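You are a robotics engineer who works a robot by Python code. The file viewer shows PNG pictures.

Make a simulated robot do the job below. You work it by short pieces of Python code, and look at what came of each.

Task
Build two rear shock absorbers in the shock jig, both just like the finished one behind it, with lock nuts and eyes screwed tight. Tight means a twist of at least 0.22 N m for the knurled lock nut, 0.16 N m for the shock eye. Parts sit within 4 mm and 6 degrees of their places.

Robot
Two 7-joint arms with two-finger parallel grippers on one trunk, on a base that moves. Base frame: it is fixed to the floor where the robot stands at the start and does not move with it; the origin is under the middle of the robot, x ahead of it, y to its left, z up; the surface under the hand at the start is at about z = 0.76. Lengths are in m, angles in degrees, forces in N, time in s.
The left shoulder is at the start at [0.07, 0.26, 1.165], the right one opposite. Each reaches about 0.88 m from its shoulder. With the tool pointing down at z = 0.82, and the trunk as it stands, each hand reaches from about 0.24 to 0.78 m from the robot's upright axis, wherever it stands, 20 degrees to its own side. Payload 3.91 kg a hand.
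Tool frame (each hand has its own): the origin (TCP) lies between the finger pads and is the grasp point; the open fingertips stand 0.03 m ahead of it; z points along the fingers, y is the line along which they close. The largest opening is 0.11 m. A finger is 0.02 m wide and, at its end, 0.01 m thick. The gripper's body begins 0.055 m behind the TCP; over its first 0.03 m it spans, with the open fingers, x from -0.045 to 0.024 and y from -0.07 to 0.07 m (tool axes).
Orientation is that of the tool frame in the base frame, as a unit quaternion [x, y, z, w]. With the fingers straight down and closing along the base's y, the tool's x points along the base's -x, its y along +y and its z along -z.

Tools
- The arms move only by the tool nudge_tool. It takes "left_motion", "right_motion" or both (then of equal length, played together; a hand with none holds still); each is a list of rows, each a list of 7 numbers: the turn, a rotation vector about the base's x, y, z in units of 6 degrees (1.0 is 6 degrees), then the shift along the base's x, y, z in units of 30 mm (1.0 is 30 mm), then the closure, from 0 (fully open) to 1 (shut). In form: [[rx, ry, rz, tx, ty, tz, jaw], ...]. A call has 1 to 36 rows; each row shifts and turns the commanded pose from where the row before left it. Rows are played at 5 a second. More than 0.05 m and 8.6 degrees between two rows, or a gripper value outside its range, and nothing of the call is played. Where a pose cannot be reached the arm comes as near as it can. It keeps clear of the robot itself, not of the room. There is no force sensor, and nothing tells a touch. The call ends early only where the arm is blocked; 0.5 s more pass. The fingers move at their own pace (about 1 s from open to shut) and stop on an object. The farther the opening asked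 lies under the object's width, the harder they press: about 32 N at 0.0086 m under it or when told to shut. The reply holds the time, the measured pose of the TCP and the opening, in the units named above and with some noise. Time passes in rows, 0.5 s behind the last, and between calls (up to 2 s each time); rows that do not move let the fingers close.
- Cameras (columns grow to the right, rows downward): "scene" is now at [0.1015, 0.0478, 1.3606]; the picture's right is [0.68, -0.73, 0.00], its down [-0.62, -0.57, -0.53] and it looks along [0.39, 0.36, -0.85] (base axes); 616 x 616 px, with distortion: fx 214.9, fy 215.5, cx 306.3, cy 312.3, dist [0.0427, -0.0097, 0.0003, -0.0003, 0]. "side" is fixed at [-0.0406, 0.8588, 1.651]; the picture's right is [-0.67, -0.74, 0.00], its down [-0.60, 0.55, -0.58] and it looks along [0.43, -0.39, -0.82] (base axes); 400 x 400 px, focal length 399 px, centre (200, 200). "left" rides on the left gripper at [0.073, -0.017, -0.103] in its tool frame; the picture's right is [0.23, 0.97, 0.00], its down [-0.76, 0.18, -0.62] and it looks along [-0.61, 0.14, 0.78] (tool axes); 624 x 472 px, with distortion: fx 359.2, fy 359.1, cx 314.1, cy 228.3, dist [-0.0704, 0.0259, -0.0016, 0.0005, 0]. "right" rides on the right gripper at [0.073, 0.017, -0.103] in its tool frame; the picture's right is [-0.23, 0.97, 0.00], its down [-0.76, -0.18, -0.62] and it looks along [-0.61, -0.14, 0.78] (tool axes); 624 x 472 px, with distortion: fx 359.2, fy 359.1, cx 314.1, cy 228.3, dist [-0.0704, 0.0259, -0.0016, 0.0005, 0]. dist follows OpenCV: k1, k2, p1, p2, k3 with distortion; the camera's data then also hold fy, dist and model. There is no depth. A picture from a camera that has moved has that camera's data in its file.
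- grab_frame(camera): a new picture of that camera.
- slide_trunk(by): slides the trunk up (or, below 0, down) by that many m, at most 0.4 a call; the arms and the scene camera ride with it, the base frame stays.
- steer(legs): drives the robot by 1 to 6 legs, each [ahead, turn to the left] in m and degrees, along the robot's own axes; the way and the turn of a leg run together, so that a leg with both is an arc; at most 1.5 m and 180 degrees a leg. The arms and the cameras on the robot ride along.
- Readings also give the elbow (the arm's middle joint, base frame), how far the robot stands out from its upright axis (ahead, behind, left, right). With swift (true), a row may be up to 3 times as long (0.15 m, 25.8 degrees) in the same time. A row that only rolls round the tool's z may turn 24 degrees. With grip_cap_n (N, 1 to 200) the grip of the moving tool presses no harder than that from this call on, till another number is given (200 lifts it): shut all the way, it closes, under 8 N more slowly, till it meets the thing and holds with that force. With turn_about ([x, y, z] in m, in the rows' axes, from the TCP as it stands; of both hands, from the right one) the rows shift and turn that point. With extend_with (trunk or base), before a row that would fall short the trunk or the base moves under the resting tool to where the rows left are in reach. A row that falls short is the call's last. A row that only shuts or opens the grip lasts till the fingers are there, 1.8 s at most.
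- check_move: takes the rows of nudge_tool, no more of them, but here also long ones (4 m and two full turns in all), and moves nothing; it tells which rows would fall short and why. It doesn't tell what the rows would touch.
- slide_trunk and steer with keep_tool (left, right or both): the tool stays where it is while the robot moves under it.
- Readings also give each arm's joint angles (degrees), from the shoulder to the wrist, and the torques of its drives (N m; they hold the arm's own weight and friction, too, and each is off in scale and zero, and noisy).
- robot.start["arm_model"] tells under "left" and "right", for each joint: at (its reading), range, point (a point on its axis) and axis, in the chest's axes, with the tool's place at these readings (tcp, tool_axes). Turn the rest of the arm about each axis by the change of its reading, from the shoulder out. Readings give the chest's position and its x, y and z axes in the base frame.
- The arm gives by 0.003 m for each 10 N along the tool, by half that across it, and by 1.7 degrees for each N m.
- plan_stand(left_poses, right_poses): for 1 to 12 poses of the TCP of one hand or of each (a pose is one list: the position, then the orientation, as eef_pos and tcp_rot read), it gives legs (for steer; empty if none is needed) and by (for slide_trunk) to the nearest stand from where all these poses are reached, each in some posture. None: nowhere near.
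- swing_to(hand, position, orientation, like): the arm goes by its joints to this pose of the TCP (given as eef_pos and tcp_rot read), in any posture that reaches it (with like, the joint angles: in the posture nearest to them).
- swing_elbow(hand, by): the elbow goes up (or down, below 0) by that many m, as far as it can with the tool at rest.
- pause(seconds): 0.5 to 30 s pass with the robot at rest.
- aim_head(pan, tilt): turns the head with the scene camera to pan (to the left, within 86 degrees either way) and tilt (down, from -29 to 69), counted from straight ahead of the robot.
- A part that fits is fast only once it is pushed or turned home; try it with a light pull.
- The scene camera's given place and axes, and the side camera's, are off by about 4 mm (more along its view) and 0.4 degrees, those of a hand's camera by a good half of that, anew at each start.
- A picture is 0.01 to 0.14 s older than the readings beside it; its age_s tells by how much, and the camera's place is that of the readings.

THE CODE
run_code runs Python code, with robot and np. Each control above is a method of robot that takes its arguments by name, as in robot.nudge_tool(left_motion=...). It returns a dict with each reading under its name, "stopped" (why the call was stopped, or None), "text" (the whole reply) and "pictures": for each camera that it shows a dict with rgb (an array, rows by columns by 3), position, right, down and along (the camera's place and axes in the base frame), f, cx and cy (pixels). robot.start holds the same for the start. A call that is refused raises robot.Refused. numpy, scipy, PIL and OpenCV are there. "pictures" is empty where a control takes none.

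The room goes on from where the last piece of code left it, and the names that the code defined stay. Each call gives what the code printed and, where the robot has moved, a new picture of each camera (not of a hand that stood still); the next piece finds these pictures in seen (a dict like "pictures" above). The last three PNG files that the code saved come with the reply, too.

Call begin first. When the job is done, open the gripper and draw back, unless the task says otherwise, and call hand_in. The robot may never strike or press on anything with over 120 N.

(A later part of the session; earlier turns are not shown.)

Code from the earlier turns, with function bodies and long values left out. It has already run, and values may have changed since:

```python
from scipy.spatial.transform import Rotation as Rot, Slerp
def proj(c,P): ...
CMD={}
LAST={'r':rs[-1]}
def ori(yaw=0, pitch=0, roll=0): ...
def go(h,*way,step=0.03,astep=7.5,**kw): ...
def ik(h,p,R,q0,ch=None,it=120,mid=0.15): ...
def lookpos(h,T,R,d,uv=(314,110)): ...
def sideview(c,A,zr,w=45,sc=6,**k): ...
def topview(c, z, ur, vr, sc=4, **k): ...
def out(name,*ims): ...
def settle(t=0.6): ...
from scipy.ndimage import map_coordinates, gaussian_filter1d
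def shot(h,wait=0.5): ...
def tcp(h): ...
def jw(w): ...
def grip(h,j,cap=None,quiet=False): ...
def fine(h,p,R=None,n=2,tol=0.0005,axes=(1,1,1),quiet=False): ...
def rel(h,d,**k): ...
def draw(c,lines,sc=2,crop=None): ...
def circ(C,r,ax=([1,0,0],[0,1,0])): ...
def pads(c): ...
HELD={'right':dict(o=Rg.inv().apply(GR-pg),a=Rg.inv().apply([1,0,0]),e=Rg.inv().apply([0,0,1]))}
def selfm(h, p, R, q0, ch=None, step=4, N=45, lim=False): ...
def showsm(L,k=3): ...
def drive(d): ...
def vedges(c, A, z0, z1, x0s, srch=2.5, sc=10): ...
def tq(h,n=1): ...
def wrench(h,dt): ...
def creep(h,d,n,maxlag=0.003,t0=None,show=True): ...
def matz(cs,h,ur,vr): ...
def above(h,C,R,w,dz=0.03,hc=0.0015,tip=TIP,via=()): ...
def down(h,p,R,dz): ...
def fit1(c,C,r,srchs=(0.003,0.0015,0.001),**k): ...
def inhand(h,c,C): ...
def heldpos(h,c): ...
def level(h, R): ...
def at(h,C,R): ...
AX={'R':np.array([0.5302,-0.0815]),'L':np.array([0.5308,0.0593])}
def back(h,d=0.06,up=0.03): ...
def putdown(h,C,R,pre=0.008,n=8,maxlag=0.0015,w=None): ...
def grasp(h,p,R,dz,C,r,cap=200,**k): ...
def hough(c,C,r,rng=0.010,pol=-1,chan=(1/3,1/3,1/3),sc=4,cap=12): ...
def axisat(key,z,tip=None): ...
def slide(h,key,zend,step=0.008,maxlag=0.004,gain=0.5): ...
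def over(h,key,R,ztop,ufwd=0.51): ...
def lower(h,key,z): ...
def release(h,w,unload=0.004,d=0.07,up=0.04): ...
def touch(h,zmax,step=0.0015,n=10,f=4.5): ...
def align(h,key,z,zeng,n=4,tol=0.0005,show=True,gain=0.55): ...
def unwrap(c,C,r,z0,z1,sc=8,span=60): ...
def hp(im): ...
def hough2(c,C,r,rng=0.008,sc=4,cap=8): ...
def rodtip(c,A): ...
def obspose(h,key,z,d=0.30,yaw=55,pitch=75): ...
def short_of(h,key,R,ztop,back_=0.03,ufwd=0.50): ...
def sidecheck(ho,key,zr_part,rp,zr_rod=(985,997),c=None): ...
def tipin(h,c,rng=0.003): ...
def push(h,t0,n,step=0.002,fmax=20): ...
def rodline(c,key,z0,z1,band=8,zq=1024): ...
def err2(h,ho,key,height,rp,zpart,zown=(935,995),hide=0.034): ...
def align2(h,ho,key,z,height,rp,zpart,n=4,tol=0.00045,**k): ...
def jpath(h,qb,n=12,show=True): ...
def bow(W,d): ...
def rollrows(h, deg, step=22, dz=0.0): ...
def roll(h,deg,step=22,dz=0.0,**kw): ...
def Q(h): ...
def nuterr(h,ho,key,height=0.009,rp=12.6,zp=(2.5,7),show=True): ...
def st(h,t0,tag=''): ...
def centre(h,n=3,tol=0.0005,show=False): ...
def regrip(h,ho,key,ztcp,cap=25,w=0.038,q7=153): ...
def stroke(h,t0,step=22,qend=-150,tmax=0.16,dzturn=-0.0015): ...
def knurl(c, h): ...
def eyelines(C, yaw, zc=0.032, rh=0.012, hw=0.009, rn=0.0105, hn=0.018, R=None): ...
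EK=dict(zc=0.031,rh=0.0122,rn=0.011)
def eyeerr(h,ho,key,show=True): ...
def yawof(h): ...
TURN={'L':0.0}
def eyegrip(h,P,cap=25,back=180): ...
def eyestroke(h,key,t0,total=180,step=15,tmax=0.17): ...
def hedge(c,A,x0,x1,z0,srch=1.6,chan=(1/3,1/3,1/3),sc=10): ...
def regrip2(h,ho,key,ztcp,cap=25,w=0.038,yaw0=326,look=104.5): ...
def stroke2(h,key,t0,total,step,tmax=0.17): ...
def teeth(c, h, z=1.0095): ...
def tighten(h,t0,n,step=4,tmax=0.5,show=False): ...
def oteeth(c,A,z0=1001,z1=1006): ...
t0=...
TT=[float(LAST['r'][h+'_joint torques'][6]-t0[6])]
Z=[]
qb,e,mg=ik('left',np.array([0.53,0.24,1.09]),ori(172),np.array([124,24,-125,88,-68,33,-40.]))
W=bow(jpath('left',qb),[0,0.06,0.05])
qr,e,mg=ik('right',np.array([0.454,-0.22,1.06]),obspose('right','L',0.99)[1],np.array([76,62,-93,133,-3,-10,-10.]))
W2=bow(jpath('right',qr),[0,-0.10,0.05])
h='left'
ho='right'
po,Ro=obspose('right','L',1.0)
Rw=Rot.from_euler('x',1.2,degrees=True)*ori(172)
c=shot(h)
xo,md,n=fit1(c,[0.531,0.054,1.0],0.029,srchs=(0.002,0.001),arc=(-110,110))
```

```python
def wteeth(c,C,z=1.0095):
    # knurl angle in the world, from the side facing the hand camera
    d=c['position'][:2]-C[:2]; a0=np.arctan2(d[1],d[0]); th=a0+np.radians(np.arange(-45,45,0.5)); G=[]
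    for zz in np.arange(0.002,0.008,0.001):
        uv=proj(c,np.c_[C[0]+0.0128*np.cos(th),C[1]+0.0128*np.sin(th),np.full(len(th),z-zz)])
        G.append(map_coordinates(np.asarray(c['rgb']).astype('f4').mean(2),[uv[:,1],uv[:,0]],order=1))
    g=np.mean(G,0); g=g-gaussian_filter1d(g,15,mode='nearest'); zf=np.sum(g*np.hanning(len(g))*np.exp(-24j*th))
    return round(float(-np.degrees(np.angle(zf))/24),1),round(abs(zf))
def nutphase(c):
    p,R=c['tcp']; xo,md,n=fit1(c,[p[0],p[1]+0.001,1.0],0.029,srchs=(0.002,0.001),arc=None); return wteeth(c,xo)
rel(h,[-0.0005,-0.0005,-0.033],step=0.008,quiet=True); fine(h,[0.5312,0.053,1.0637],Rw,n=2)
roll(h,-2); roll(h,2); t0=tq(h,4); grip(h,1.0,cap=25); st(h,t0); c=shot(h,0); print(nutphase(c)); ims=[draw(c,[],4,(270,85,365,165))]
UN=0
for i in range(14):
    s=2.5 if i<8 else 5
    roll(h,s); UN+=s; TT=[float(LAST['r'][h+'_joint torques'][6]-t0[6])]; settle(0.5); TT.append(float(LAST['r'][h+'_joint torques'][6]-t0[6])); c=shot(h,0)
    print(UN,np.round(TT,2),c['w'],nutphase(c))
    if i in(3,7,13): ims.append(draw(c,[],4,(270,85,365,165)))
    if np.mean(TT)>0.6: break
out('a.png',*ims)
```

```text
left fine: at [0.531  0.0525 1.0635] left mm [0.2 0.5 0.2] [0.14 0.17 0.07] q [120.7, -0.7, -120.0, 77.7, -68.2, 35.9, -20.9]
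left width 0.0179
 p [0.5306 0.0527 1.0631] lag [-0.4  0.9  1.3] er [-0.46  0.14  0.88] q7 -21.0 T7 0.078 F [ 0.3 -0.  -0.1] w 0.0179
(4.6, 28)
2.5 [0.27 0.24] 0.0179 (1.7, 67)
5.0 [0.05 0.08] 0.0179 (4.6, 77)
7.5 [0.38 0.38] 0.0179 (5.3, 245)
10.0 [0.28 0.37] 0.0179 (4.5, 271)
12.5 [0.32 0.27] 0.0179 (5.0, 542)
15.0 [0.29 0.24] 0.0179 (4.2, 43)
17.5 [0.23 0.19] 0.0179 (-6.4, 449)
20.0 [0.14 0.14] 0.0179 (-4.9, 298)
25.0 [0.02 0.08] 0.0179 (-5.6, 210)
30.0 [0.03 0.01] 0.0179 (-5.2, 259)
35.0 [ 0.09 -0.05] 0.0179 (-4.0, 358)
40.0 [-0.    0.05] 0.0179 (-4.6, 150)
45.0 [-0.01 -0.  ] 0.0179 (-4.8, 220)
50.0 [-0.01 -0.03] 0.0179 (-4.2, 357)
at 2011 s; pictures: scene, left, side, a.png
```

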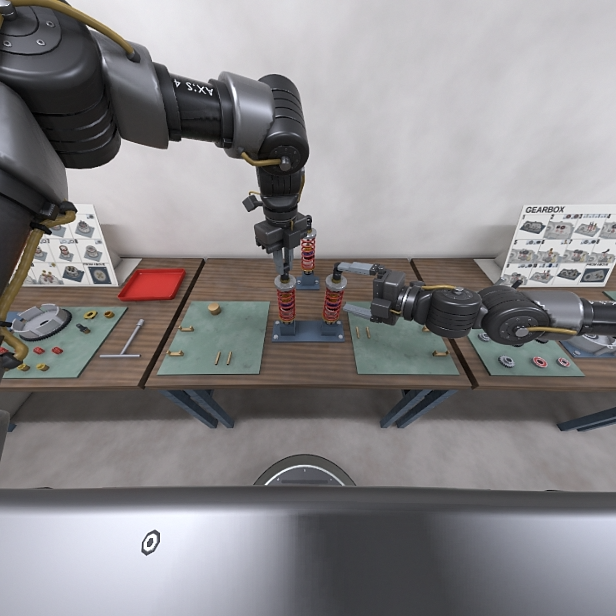

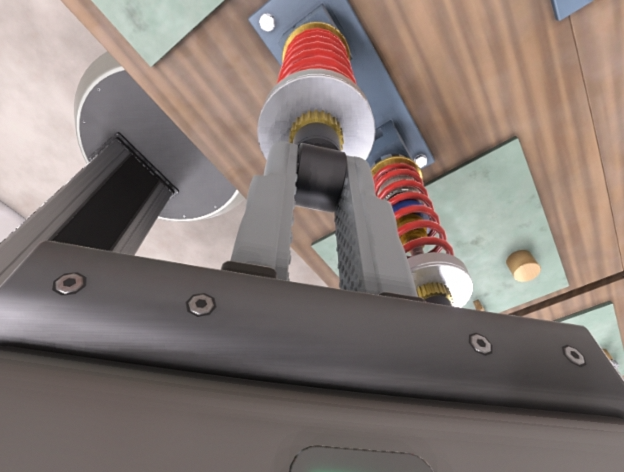

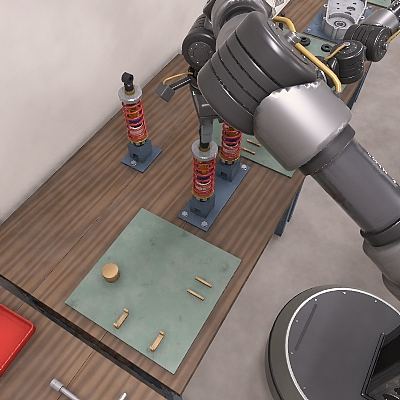

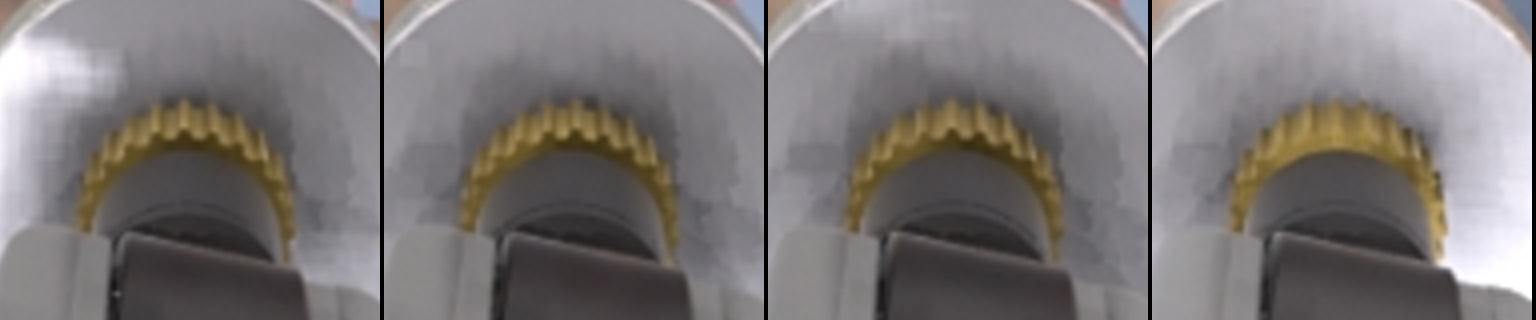

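```python
YE=yawof(h); print('eye yaw',YE); PEYE=tcp(h)[0].copy()
grip(h,jw(0.074)); roll(h,165.5-YE)
rel(h,[0,0.0008,-0.040],step=0.008,quiet=True); fine(h,[0.5313,0.0537,1.0205],n=2)
roll(h,2); roll(h,-2); t0=tq(h,4)
cb=shot(ho,0); grip(h,1.0,cap=200); st(h,t0); c=shot(h,0); print(nutphase(c)); ims=[draw(c,[],3,(220,60,410,290))]
for i in range(8):
    roll(h,-1.5); TT=[float(LAST['r'][h+'_joint torques'][6]-t0[6])]; settle(0.5); TT.append(float(LAST['r'][h+'_joint torques'][6]-t0[6])); c=shot(h,0)
    print(1.5*(i+1),np.round(TT,2),c['w'],Q(h)[6],nutphase(c))
    if -np.mean(TT)>0.42: break
ims.append(draw(c,[],3,(220,60,410,290))); ca=shot(ho,0)
out('a.png',*ims,sideview(cb,AX['L'],(810,1065),35,2.7),sideview(ca,AX['L'],(810,1065),35,2.7))
```

```text
eye yaw 222.7226569347283
left width 0.0735
left fine: at [0.5323 0.0533 1.0201] left mm [-1.   0.4  0.4] [0. 0. 0.] q [120.9, -2.7, -129.9, 81.8, -54.5, 35.8, -20.0]
left width 0.0571
 p [0.5339 0.0535 1.0189] lag [-0.5  1.1  1.3] er [-0.58  0.15  0.57] q7 -20.5 T7 -0.057 F [-1.7  0.3 -0.4] w 0.0571
(-4.4, 264)
1.5 [-0.08 -0.02] 0.0571 -21.8 (-6.1, 200)
3.0 [-0.02 -0.01] 0.0571 -23.0 (6.9, 137)
4.5 [-0.16 -0.02] 0.0571 -24.5 (6.3, 189)
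6.0 [-0.09 -0.03] 0.0571 -25.9 (5.8, 145)
7.5 [-0.92 -0.74] 0.0571 -27.4 (5.4, 110)
at 2026 s; pictures: scene, left, side, a.png
```

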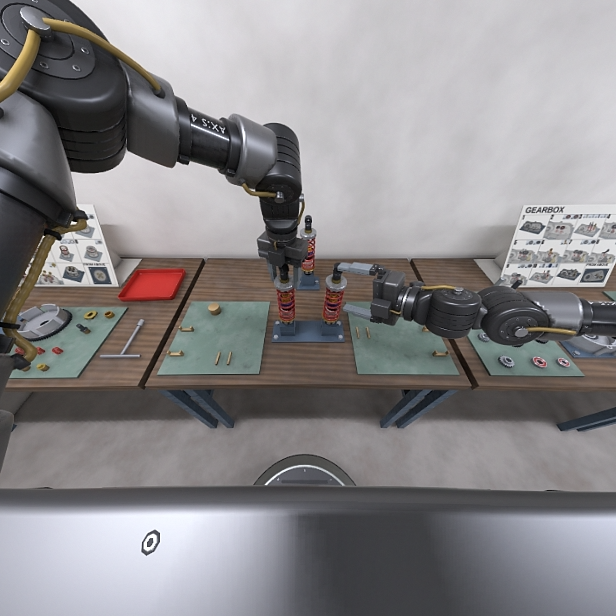

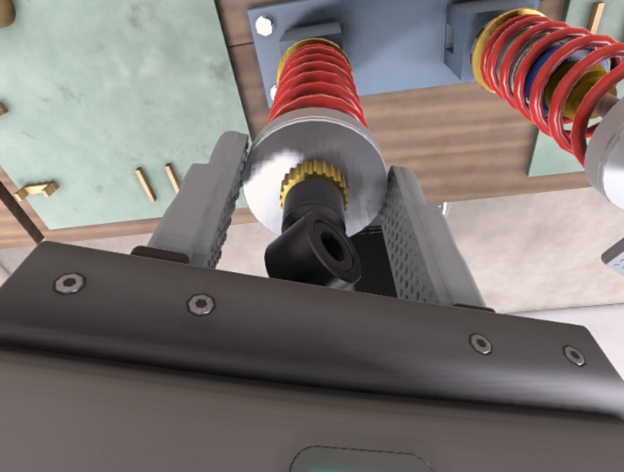

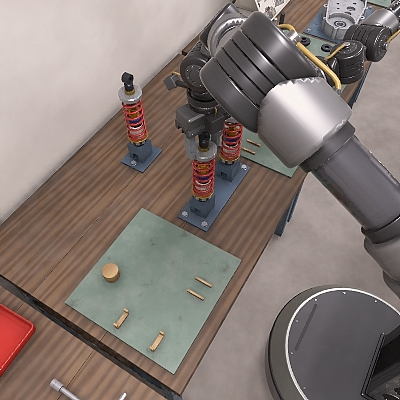

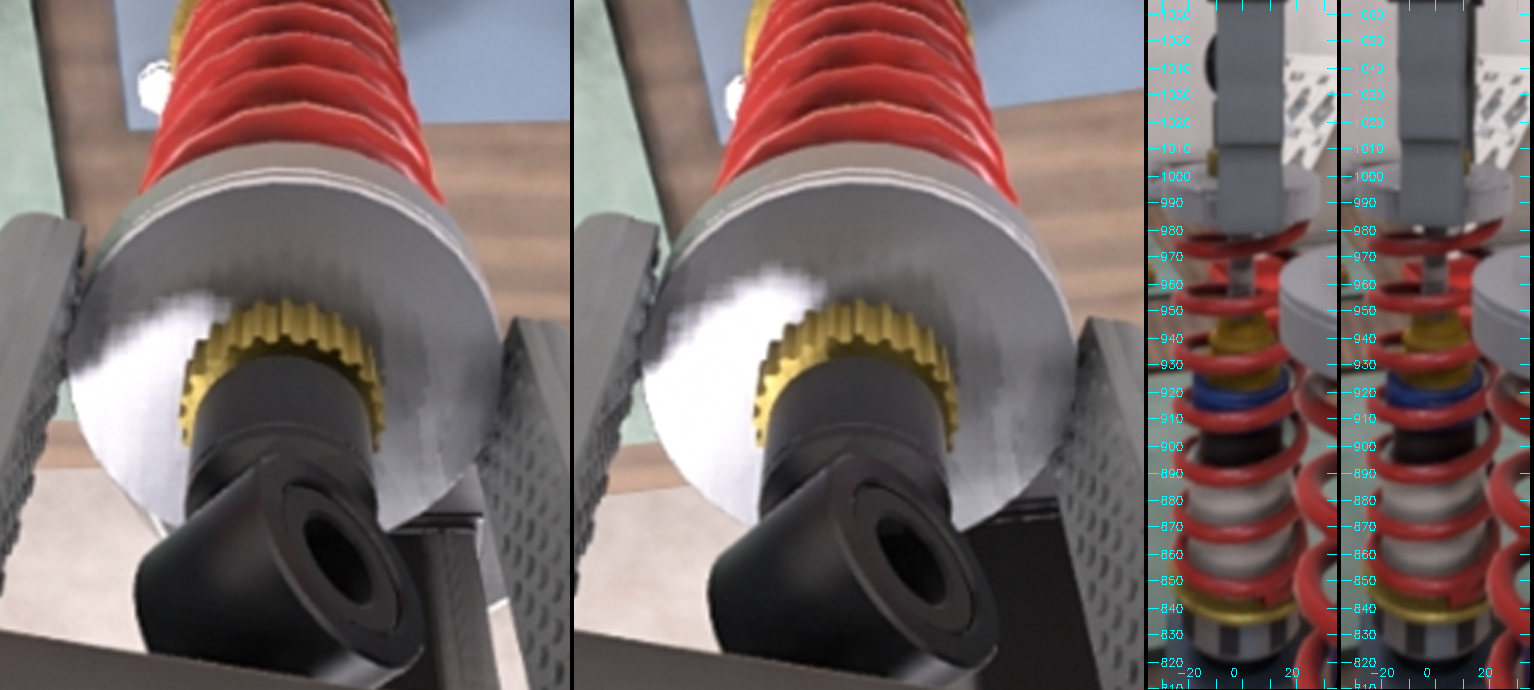

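```python
roll(h,1.2); grip(h,jw(0.074)); rel(h,[-0.001,0,0.02],step=0.007,quiet=True); rel(h,[0,-0.0008,0.023],step=0.008,quiet=True)
roll(h,217-yawof(h)); grip(h,jw(0.046)); c=shot(h)
a=draw(c,eyelines([0.531,0.0538,1.0107],217,hn=0.015,**EK)+pads(c),4,(240,80,400,240))
roll(h,-180); UN=44; ims=[]
def ungrip(P):
    for i in range(2):
        settle(0.5); e=np.array(P)-tcp(h)[0]
        if np.abs(e).max()<0.0007: break
        rel(h,np.clip(0.7*e,-0.002,0.002),quiet=True)
    t0=tq(h,3); grip(h,1.0,cap=25,quiet=True); st(h,t0,'gripped'); return t0
t0=ungrip([0.531,0.0528,1.0640]); L=[]
for i in range(4):
    roll(h,45,step=15,dz=0.00016); UN+=45; L.append(round(float(LAST['r'][h+'_joint torques'][6]-t0[6]),2))
    assert abs(L[-1])<0.25
print(L); st(h,t0,UN)
out('a.png',a,sideview(shot(ho,0),AX['L'],(985,1065),25,7))
```

```text
left width 0.0743
left width 0.0464
gripped p [0.5313 0.054  1.0637] lag [0.9 0.8 0.8] er [0.06 0.13 0.73] q7 -147.7 T7 -0.010 F [-1.8  2.6  0.8] w 0.0179
[0.02, -0.08, -0.0, 0.1]
224 p [0.5317 0.0537 1.0646] lag [0.5 1.1 0.6] er [-0.48 -0.18  0.4 ] q7 22.0 T7 0.100 F [11.6 -1.8 -5.5] w 0.0179
at 2043 s; pictures: scene, left, side, a.png
```

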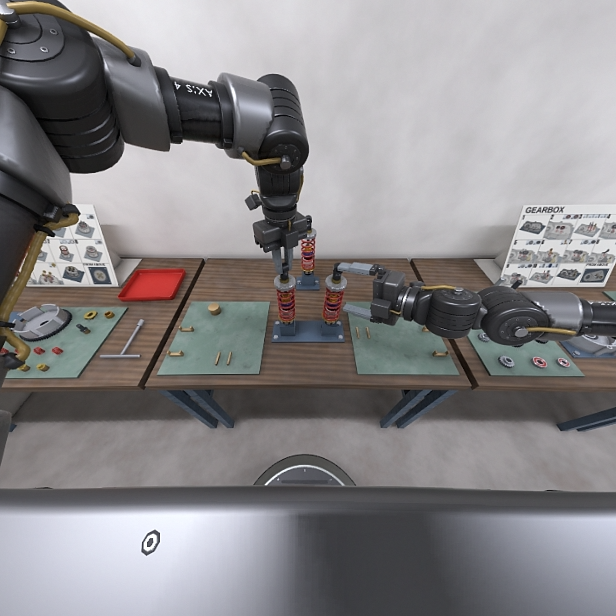

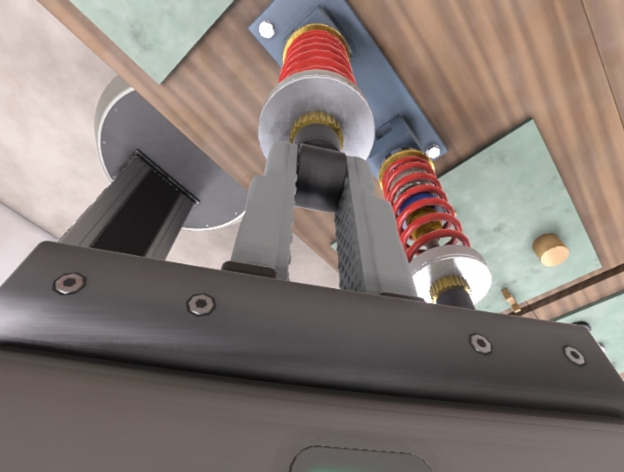

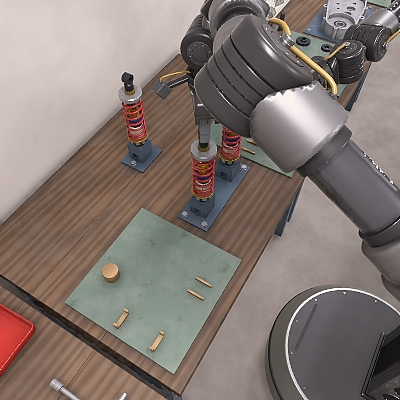

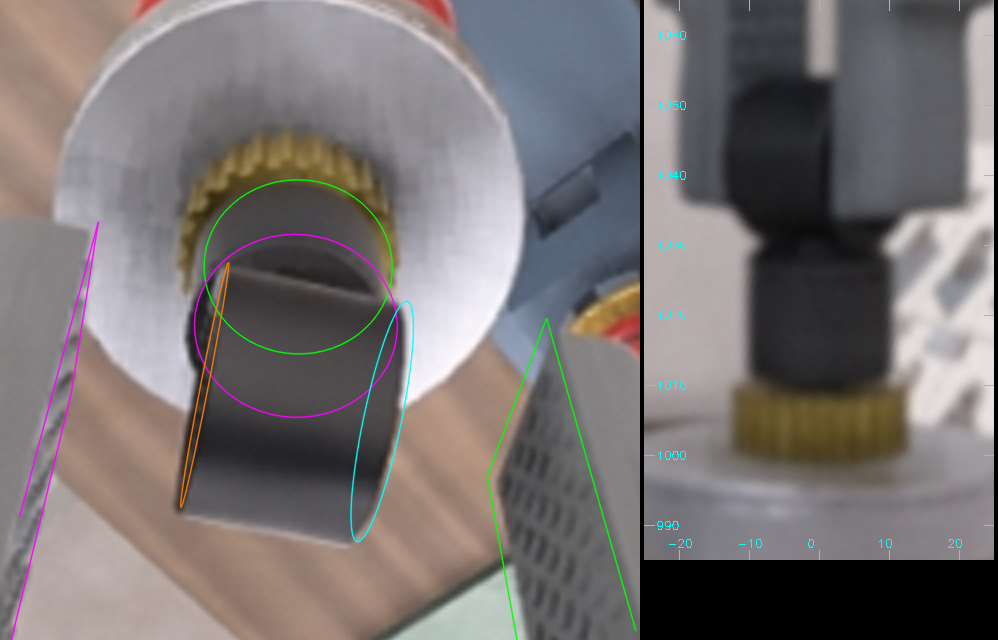

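```python
ims=[]
for k in range(7):
    grip(h,jw(0.046),quiet=True); roll(h,-180)
    t0=ungrip([0.5312,0.0533,1.0632+UN/360*0.00125]); L=[]
    for i in range(3):
        roll(h,60,step=15,dz=0.00021); UN+=60; L.append(round(float(LAST['r'][h+'_joint torques'][6]-t0[6]),2))
        assert abs(L[-1])<0.25
    print(UN,L)
    if k in(2,5,6): ims.append(sideview(shot(ho,0),AX['L'],(985,1065),25,7))
roll(h,48,step=12,dz=0.0003); st(h,t0,'yaw %.0f'%yawof(h)); t1=tq(h,3)
for i in range(4):
    rel(h,[0,0,0.001],quiet=True); st(h,t1,i)
ims.append(sideview(shot(ho,0),AX['L'],(985,1065),25,7))
out('a.png',*ims)
```

```text
gripped p [0.5316 0.053  1.0645] lag [-0.8  1.   0.1] er [-0.13 -0.    0.62] q7 -147.2 T7 0.030 F [ 1.5 -1.1 -2.7] w 0.0176
404 [0.04, 0.03, -0.06]
gripped p [0.5311 0.0526 1.0646] lag [-0.7  3.3 -0.2] er [-0.01  0.    0.62] q7 -147.0 T7 0.037 F [ 0.3  0.4 -2.7] w 0.018
584 [0.11, 0.02, 0.09]
gripped p [0.5318 0.0535 1.066 ] lag [ 0.9  1.3 -2.1] er [0.28 0.09 0.47] q7 -146.9 T7 -0.020 F [-3.   1.7  0.9] w 0.018
764 [-0.02, 0.03, -0.01]
gripped p [0.5317 0.0529 1.0657] lag [ 0.5  1.6 -0.8] er [-0.13  0.23  0.45] q7 -148.0 T7 -0.063 F [-4.6  1.6  0.1] w 0.018
944 [-0.14, -0.06, -0.12]
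gripped p [0.5319 0.052  1.0658] lag [-1.2  1.1 -2.8] er [-0.4   0.07  0.45] q7 -145.8 T7 0.090 F [-2.6  3.4 -3.1] w 0.018
1124 [-0.06, -0.02, -0.04]
gripped p [0.5309 0.054  1.0664] lag [-0.6  0.8 -2.8] er [0.04 0.04 0.55] q7 -146.8 T7 -0.003 F [-4.4  2.7  0.3] w 0.0181
1304 [0.08, 0.01, 0.02]
gripped p [0.5318 0.053  1.0676] lag [-0.7  1.1 -4.8] er [-0.13  0.01  0.48] q7 -148.4 T7 0.067 F [-3.1  1.1 -0. ] w 0.0176
1484 [0.11, 0.16, -0.1]
yaw 265 p [0.531  0.0525 1.068 ] lag [ 0.1  1.6 -4.3] er [-0.22 -0.32  0.41] q7 68.9 T7 -0.013 F [5.8 0.4 2.5] w 0.0176
0 p [0.5307 0.0523 1.0681] lag [ 0.4  1.8 -3.4] er [-0.25 -0.38  0.46] q7 68.8 T7 0.060 F [-0.5  0.1 -3.7] w 0.0176
1 p [0.5308 0.0515 1.0686] lag [ 0.3  2.6 -2.8] er [-0.16 -0.5   0.71] q7 68.8 T7 -0.040 F [-1.9  0.3 -5.2] w 0.0176
2 p [0.5306 0.0521 1.0707] lag [ 0.5  2.  -4. ] er [-0.23 -0.47  0.71] q7 68.5 T7 -0.010 F [-1.4  1.1 -4.8] w 0.0176
3 p [0.5313 0.0519 1.072 ] lag [-0.2  2.2 -4.3] er [-0.28 -0.51  0.76] q7 68.3 T7 0.040 F [-0.7  0.2 -5.1] w 0.0176
at 2131 s; pictures: scene, left, side, a.png
```

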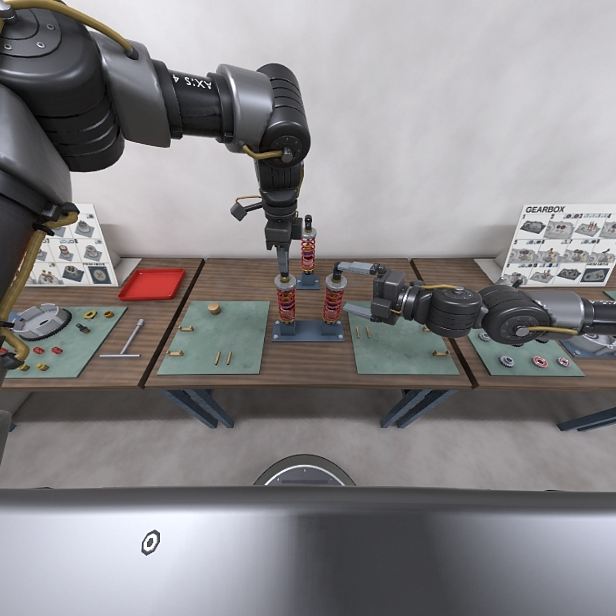

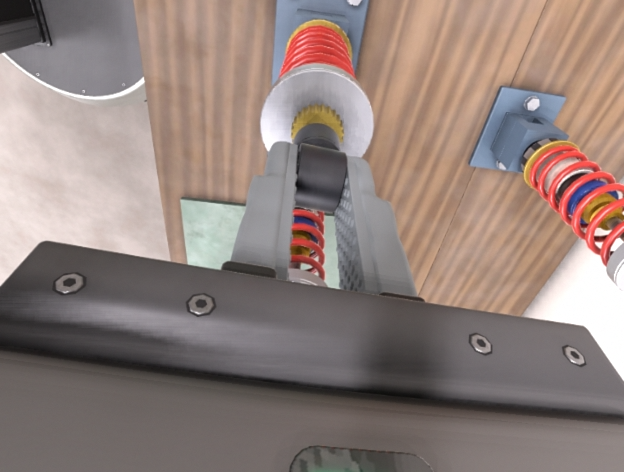

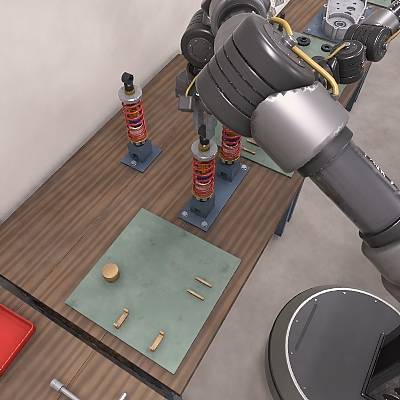

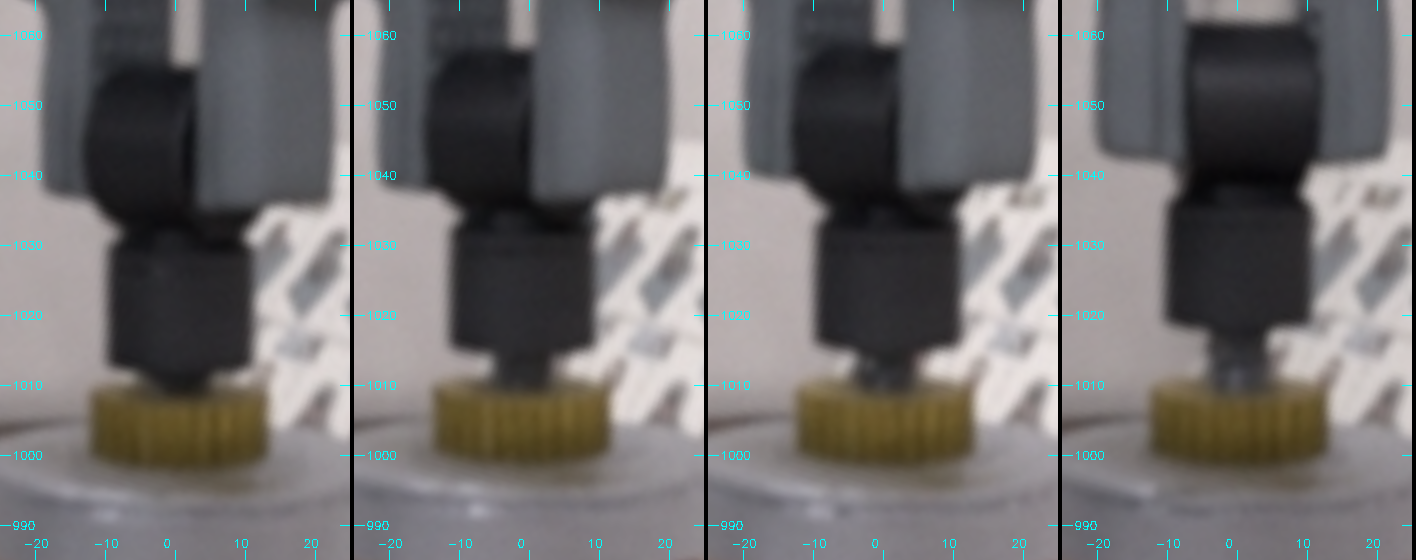

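```python
c=shot(h); print(nutphase(c))
roll(h,264.5-yawof(h)); HELD[h]['o']=np.array([-0.0005,0.0004,0.0532])
t0=tq(h,3); push(h,t0,11,step=0.001,fmax=4.0)
TURN['L2']=0; PP=[]
for i in range(4):
    roll(h,-45,step=15,dz=-0.0002); TURN['L2']+=45; T7,F,p,er=st(h,t0,i); PP.append(p)
    assert abs(T7)<0.3
PN=np.mean(PP,0); print(PN,yawof(h)); ims=[sideview(shot(ho,0),AX['L'],(985,1065),20,7)]
rel(h,[0,0,0.0015],quiet=True)
for k in range(3):
    t0=eyegrip(h,[0.5311,0.0530,1.0680-TURN['L2']/360*0.00125])
    hit=stroke2(h,'L2',t0,180,30)
    ims.append(sideview(shot(ho,0),AX['L'],(985,1065),20,7))
    if hit: break
out('a.png',*ims)
```

```text
(-5.9, 205)
part [0.5317 0.0522 1.0176] lag -4.0 F [ 0.8 -0.7  1.1] 0.0176
part [0.532  0.0521 1.0171] lag -4.6 F [-2.5  1.6  0.7] 0.0176
part [0.5316 0.0532 1.0163] lag -4.7 F [-0.7  1.  -0.5] 0.0176
part [0.5307 0.0527 1.0152] lag -4.6 F [ 0.6 -0.   5.2] 0.0176
0 p [0.5311 0.0529 1.0685] lag [ 0.   1.2 -5. ] er [-0.31 -0.39  0.61] q7 28.3 T7 0.007 F [-6.8  2.1  4.8] w 0.0176
1 p [0.5309 0.0534 1.0688] lag [ 0.2  0.7 -5.5] er [-0.69 -0.39  0.52] q7 -11.5 T7 0.027 F [-11.2   2.2   4.6] w 0.0176
2 p [0.5304 0.0524 1.0678] lag [ 0.7  1.7 -4.7] er [-0.54  0.18  0.9 ] q7 -57.2 T7 -0.053 F [-7.9  1.3  5.4] w 0.0176
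3 p [0.5302 0.0533 1.0679] lag [ 0.9  0.9 -4.9] er [-0.39  0.27  0.62] q7 -101.9 T7 -0.033 F [-7.  -0.2  5.2] w 0.0176
[0.5306 0.053  1.0683] 84.50006881419651
gripped p [0.5315 0.053  1.0678] lag [ 0.2  1.2 -4.2] er [ 0.27 -0.52  0.74] q7 69.6 T7 -0.067 F [-0.5 -0.   0.3] w 0.0181
[0.03, 0.08, 0.01, -0.04, -0.06, 0.04]
end 360 p [0.5322 0.0525 1.0678] lag [-0.5  1.6 -4.9] er [-0.4  -0.05  0.63] q7 -102.6 T7 -0.037 F [-6.7 -0.8  1.8] w 0.0181
gripped p [0.5299 0.054  1.0675] lag [ 0.1  1.  -5.4] er [ 0.14 -0.33  0.28] q7 70.4 T7 0.037 F [ 4.5 -1.1  0.6] w 0.0181
[0.02, 0.0, 0.06, 0.02, -0.01, -0.1]
end 540 p [0.5304 0.0539 1.0666] lag [-0.3  1.1 -5.2] er [-0.32  0.21  0.69] q7 -102.8 T7 0.097 F [-1.  -1.9 -0.9] w 0.0181
gripped p [0.5323 0.052  1.0655] lag [-0.6  2.3 -5.7] er [ 0.25 -0.58  0.77] q7 69.4 T7 -0.013 F [-2.   1.4 -0.9] w 0.0176
[0.05, 0.1, 0.11, 0.06, -0.03, 0.05]
end 720 p [0.5325 0.053  1.0653] lag [-0.8  1.3 -6.1] er [-0.41 -0.    1.07] q7 -103.1 T7 -0.053 F [-11.    4.3  -4. ] w 0.0176
at 2183 s; pictures: scene, left, side, a.png
```

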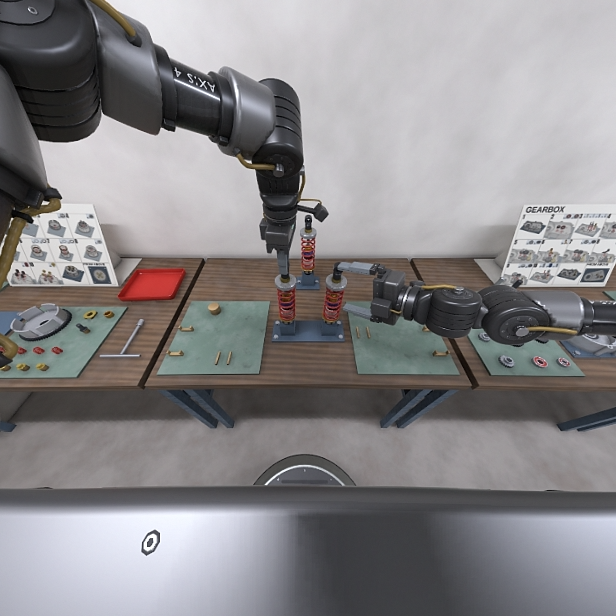

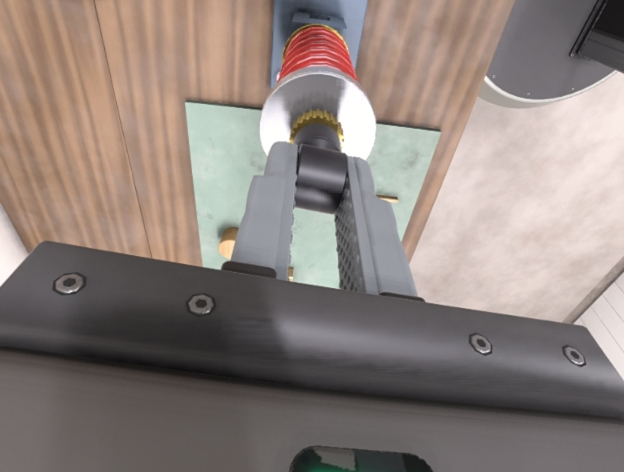

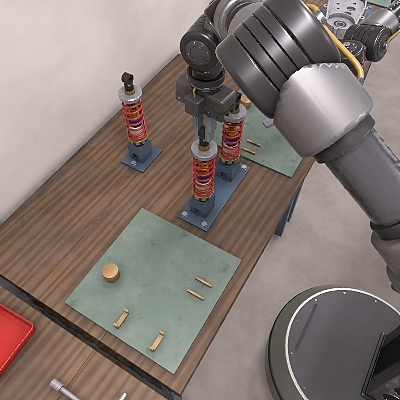

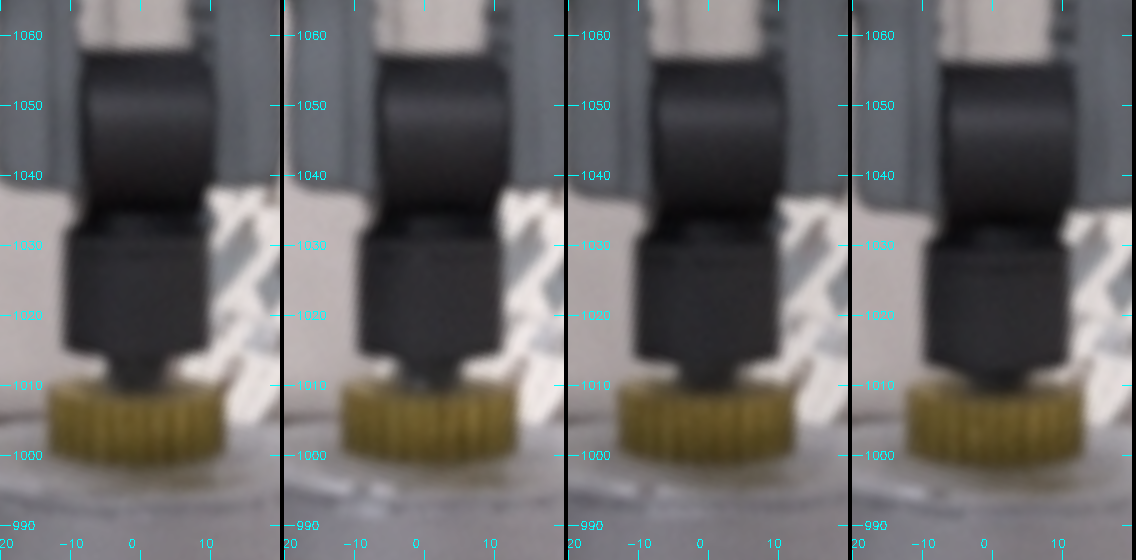

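```python
for k in range(3):
    t0=eyegrip(h,[0.5311,0.0530,1.0682-TURN['L2']/360*0.00125])
    hit=stroke2(h,'L2',t0,180,22.5 if k<2 else 15)
    if hit: break
if not hit:
    t0=eyegrip(h,[0.5311,0.0530,1.0638])
    hit=stroke2(h,'L2',t0,120,10)
    if not hit: hit=stroke2(h,'L2',t0,105,3,tmax=0.26)
out('a.png',sideview(shot(ho,0),AX['L'],(985,1065),25,8))
```

```text
gripped p [0.5307 0.0521 1.0648] lag [ 0.7  2.1 -5.6] er [ 0.07 -0.24  0.56] q7 70.2 T7 0.047 F [-1.   1.6 -3.2] w 0.018
[0.07, -0.12, -0.03, 0.07, -0.08, -0.03, -0.21, 0.01]
end 900 p [0.5322 0.0532 1.0635] lag [-0.8  0.9 -5. ] er [-0.42  0.19  0.65] q7 -102.7 T7 -0.013 F [-7.7  0.5 -2.6] w 0.018
gripped p [0.5311 0.0538 1.0646] lag [ 0.3  0.3 -6.1] er [ 0.29 -0.4   0.91] q7 69.7 T7 0.003 F [ 3.2 -0.7 -2.8] w 0.018
[0.03, 0.01, 0.08, -0.02, -0.1, 0.02, 0.04, -0.0]
end 1080 p [0.5312 0.0542 1.064 ] lag [ 0.2 -0.1 -6.1] er [-0.32  0.24  1.06] q7 -101.3 T7 0.003 F [-10.8   1.8  -4.7] w 0.018
gripped p [0.5313 0.053  1.0649] lag [ 0.1  1.7 -6.9] er [ 0.23 -0.42  0.57] q7 69.4 T7 -0.007 F [-2.   0.3 -0.7] w 0.018
[0.08, 0.06, 0.05, -0.0, -0.04, 0.03, 0.06, 0.05, -0.03, -0.01, 0.06, -0.09]
end 1260 p [0.5312 0.0537 1.065 ] lag [ 0.2  1.  -7.7] er [-0.53  0.14  0.6 ] q7 -101.6 T7 0.093 F [-7.2  1.3 -4.3] w 0.018
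gripped p [0.5318 0.0525 1.0638] lag [-0.4  1.3 -7.9] er [ 0.5  -0.28  0.93] q7 69.8 T7 -0.003 F [ 0.8 -0.1 -2.6] w 0.0181
[0.04, 0.08, -0.06, 0.1, 0.01, -0.03, 0.06, 0.03, 0.0, -0.02, 0.0, -0.08]
end 1380 p [0.5319 0.0532 1.0634] lag [-0.5  0.6 -8. ] er [-0.86 -0.43  0.94] q7 -42.2 T7 0.077 F [-4.8 -0.4 -2.7] w 0.0181
[-0.01, 0.07, 0.05, 0.04, -0.13, 0.03, -0.05, 0.0, 0.07, -0.11, 0.01, 0.07, -0.09, -0.05, 0.01, 0.0, -0.03, -0.02, 0.02, 0.19, 0.21, 0.23, 0.31, 0.41]
torque! turned 1452 yaw 73 p [0.5315 0.0529 1.0636] lag [-0.1  0.9 -8.4] er [-0.18  0.05  0.32] q7 -113.6 T7 -0.413 F [-10.8   1.4  -8. ] w 0.0181
at 2266 s; pictures: scene, left, side, a.png
```

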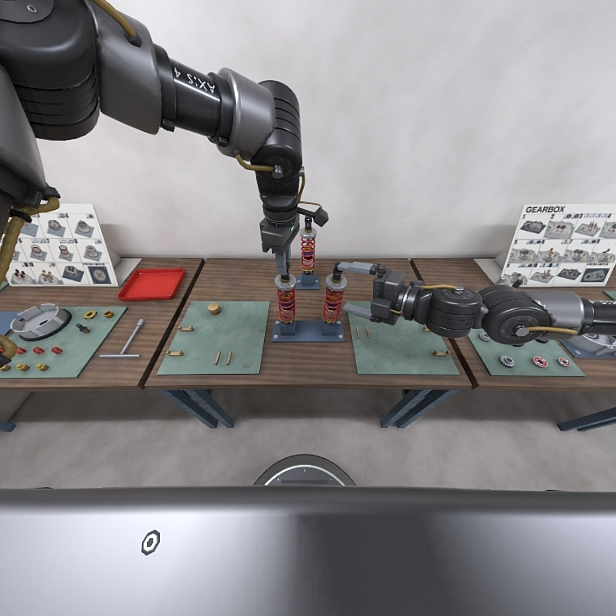

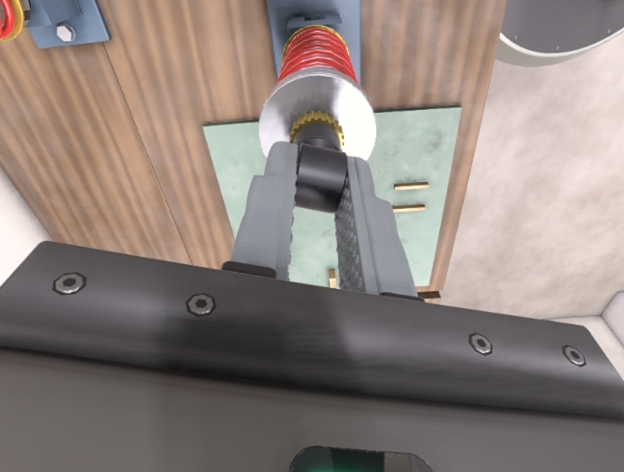

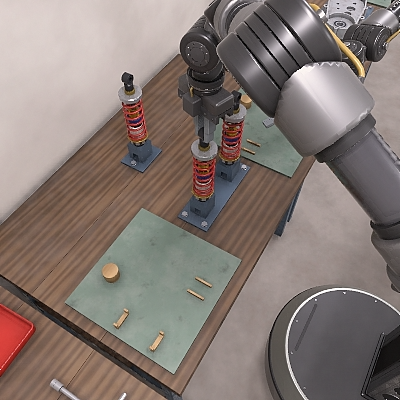

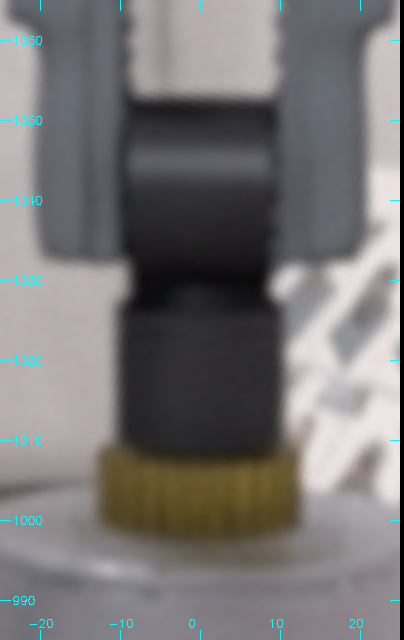

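```python
print(tq(h,3)[6]-t0[6]); grip(h,jw(0.046)); CMD[h][0]=tcp(h)[0].copy()
rel(h,[0,0,0.05],step=0.01,quiet=True)
go(h,([0.53,0.06,1.125],ori(165.5)),([0.54,0.25,1.09],),step=0.025,quiet=True)
Ro=ori(-55,75,-90); pr=lookpos('left',np.array([0.776,-0.005,0.975]),Ro,0.27)
qb,e,mg=ik('left',pr+[-0.06,0.10,0.02],Ro,np.array([80,40,-90,90,-10,-20,-10.])); W=jpath('left',qb,show=False)
go(h,*bow(W,[0,0.12,0.03]),quiet=True); go(h,(pr,Ro,0.0),step=0.02,quiet=True); c=shot(h)
off=c['position']-c['tcp'][0]; print('cam offset',off)
def closepose(A,dist=0.19,z=1.0105):
    dv=np.array([0.25,-0.968,0]); return np.r_[A[:2],z]-dv*dist-off
REF=np.array([0.780,-0.012])
p1=closepose(REF); tip=p1+Ro.apply([0,0,0.03]); print(p1,tip,np.hypot(*(tip[:2]-REF)))
```

```text
-0.3133333333333334
left width 0.0457
cam offset [0.0002 0.126  0.0119]
[0.7323 0.0459 0.9986] [0.749  0.0222 0.9908] 0.04615584131560169
at 2281 s; pictures: scene, left, side
```

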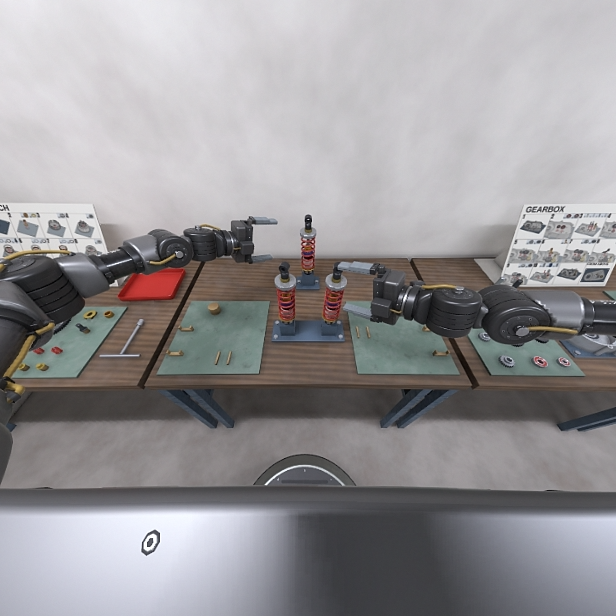

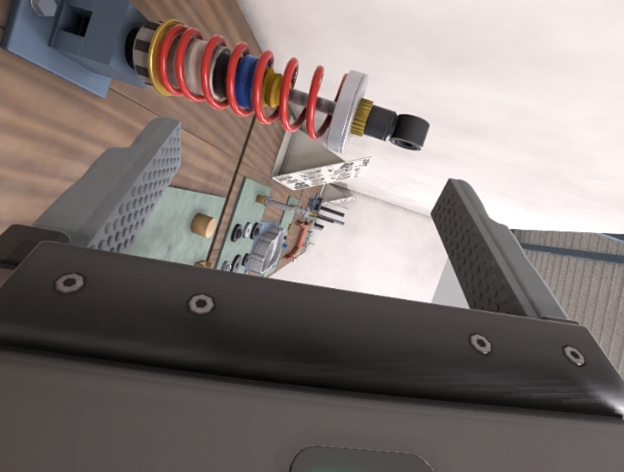

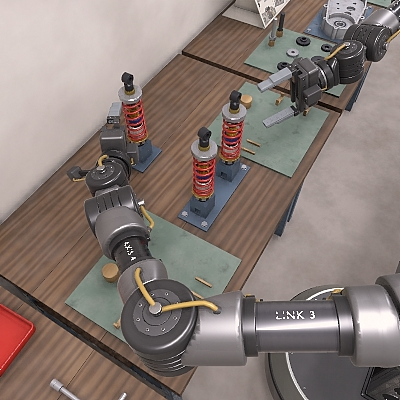

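```python
def multi(h,n=3):
    cs=[shot(h)]
    for i in range(n-1):
        rel(h,[0.0006*(-1)**i,0,0.0007*(-1)**i],quiet=True); cs.append(shot(h))
    return cs
p1=closepose(REF,0.215); go(h,(p1,),step=0.015,quiet=True); CR=multi(h)
go(h,(p1+[-0.04,0.12,0.0],),step=0.025,quiet=True)
p2=closepose([0.531,0.054],0.215); print(p2)
go(h,([0.60,0.20,1.0],),([0.49,0.19,1.0],),step=0.025,quiet=True); go(h,(p2,),step=0.015,quiet=True); CL=multi(h)
for nm,cs,A in(('ref',CR,REF),('L',CL,[0.531,0.054])):
    for c in cs: print(nm,c['position'],vedges(c,A,990,997,(-29,29),4)[:2],vedges(c,A,1013,1023,(-11,11),4)[:2])
out('a.png',sideview(CR[0],REF,(980,1060),35,12),sideview(CL[0],[0.531,0.054],(980,1060),35,12))
```

```text
[0.4771 0.1361 0.9986]
ref [0.7249 0.1961 1.0106] (array([-29.9,  28.7]), -0.6) (array([-11.5,  10.3]), -0.6)
ref [0.726  0.1961 1.0102] (array([-29.8,  28.9]), -0.45) (array([-11.3,  10.4]), -0.45)
ref [0.726  0.1962 1.0103] (array([-29.8,  28.9]), -0.45) (array([-11.3,  10.4]), -0.45)
L [0.4744 0.2615 1.011 ] (array([-28.2,  31.1]), 1.45) (array([-9.8, 11.8]), 1.0)
L [0.4771 0.2615 1.0108] (array([-29.1,  29.6]), 0.25) (array([-10.9,  10.7]), -0.1)
L [0.4762 0.2617 1.0099] (array([-29.6,  29.3]), -0.15) (array([-11.2,  10.3]), -0.45)
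at 2293 s; pictures: scene, left, side, a.png
```

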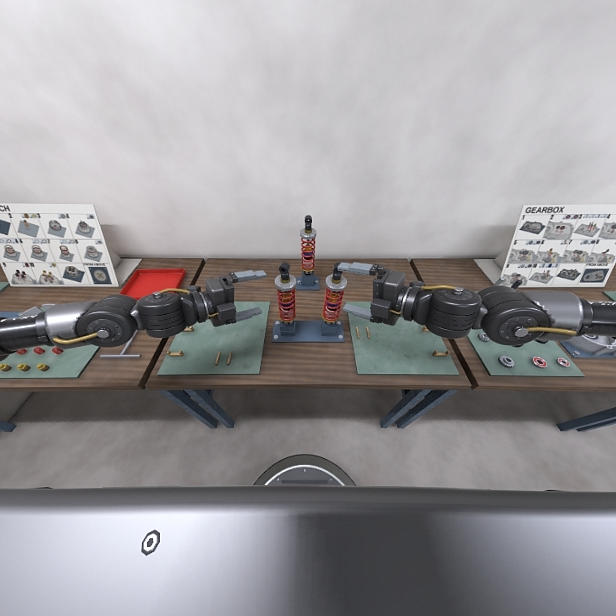

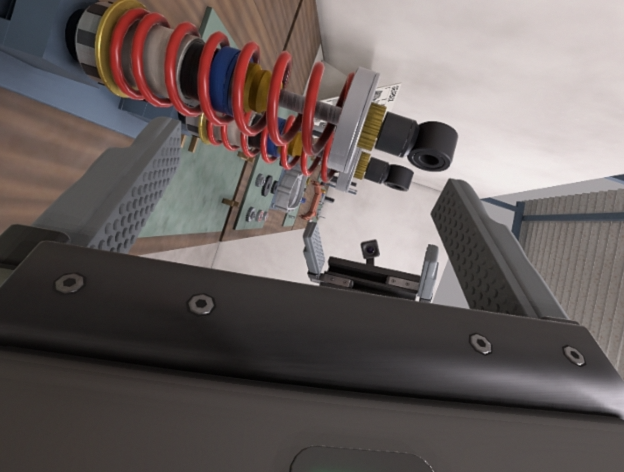

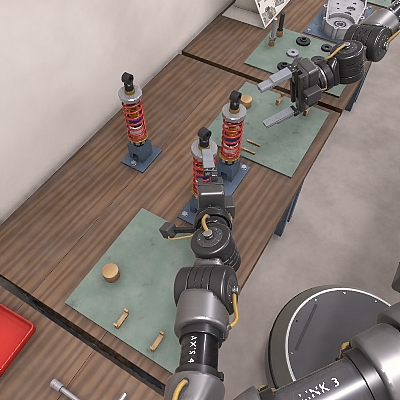

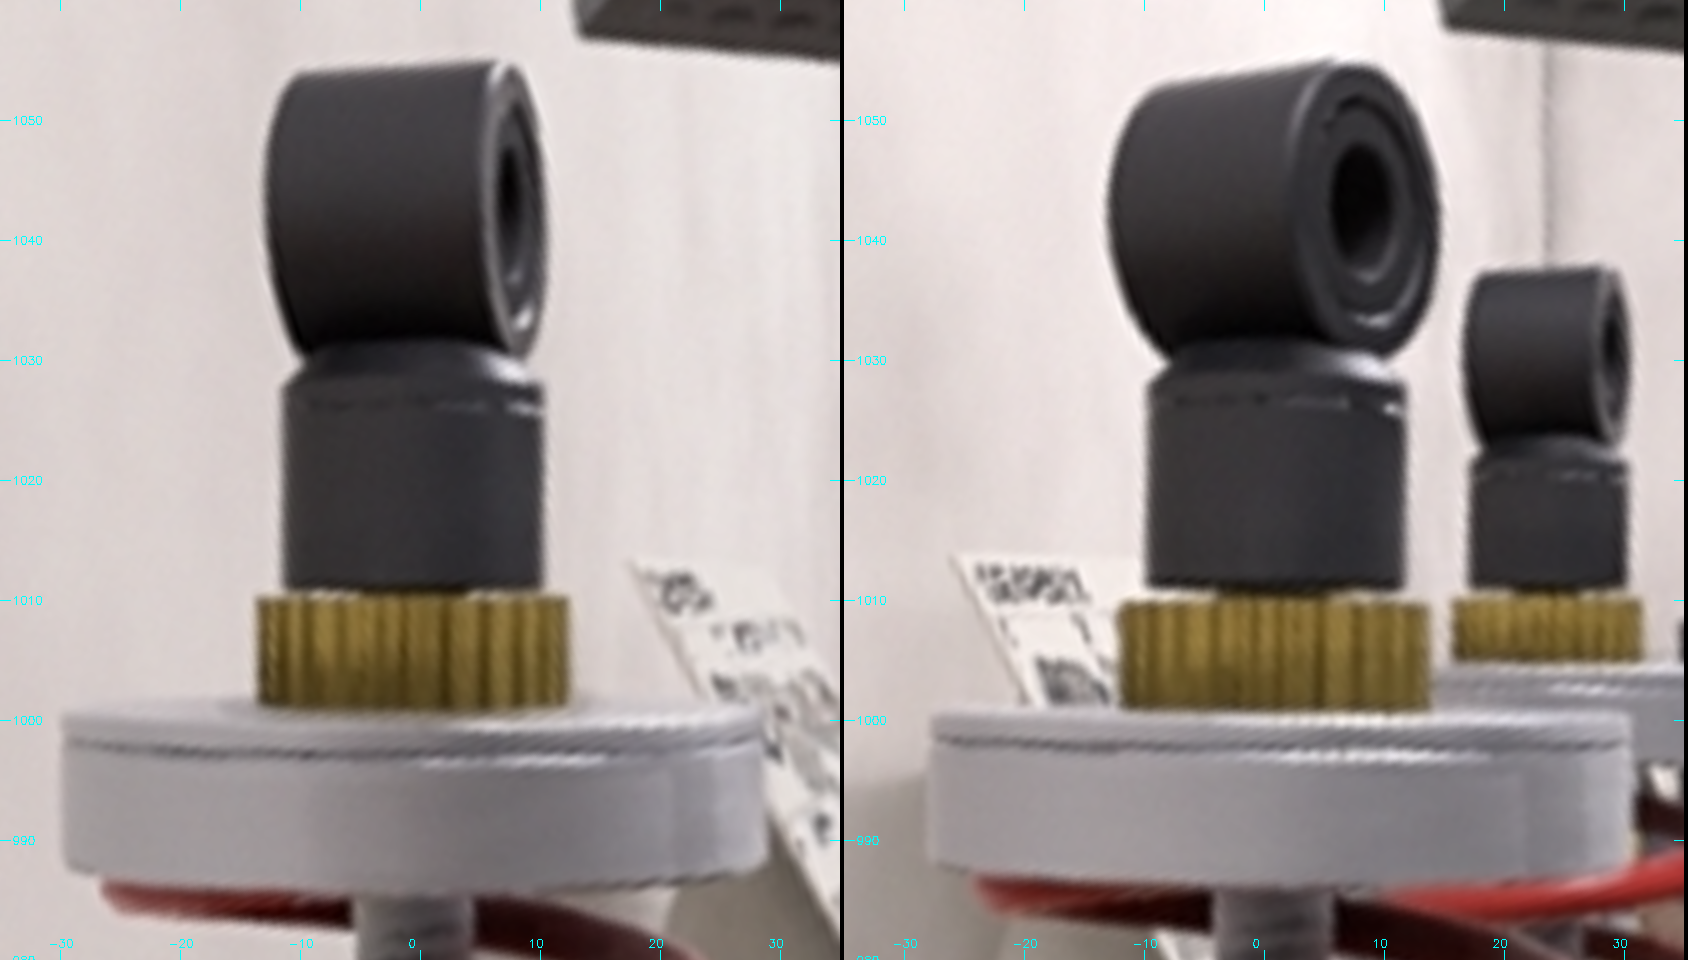

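```python
go(h,([0.455,0.21,1.05],),step=0.02,quiet=True); grip(h,jw(0.046))
qb,e,mg=ik('left',np.array([0.53,0.24,1.09]),ori(172),np.array([124,24,-125,88,-68,33,-40.]))
W=bow(jpath('left',qb,show=False),[0,0.06,0.05]); dmin=min(np.hypot(*(p+R.apply([0,0,0.03]))[:2]-AX['L']) for p,R in W); print(dmin); assert dmin>0.11
go(h,*W,quiet=True)
Rw=Rot.from_euler('x',1.2,degrees=True)*ori(172)
go(h,([0.531,0.15,1.115],Rw),([0.531,0.052,1.115],),([0.531,0.052,1.10],),step=0.02,quiet=True); roll(h,73.5-yawof(h)); Rw=Rot.from_euler('x',1.2,degrees=True)*ori(73.5); fine(h,[0.531,0.0522,1.10],Rw,n=2)
c=shot(h); print(nutphase(c))
out('a.png',draw(c,eyelines([0.531,0.0535,1.0105],73.5,hn=0.015,**EK),6,(250,40,390,190)),topview(c,1.041,(500,560),(25,85),10))
```

```text
left width 0.0457
0.14305046908989644
left fine: at [0.5304 0.0512 1.0997] left mm [0.6 1.  0.3] [-0.29  0.13 -0.12] q [130.2, -4.4, -132.6, 79.5, -53.2, 46.8, -112.3]
(5.2, 261)
at 2309 s; pictures: scene, left, side, a.png
```

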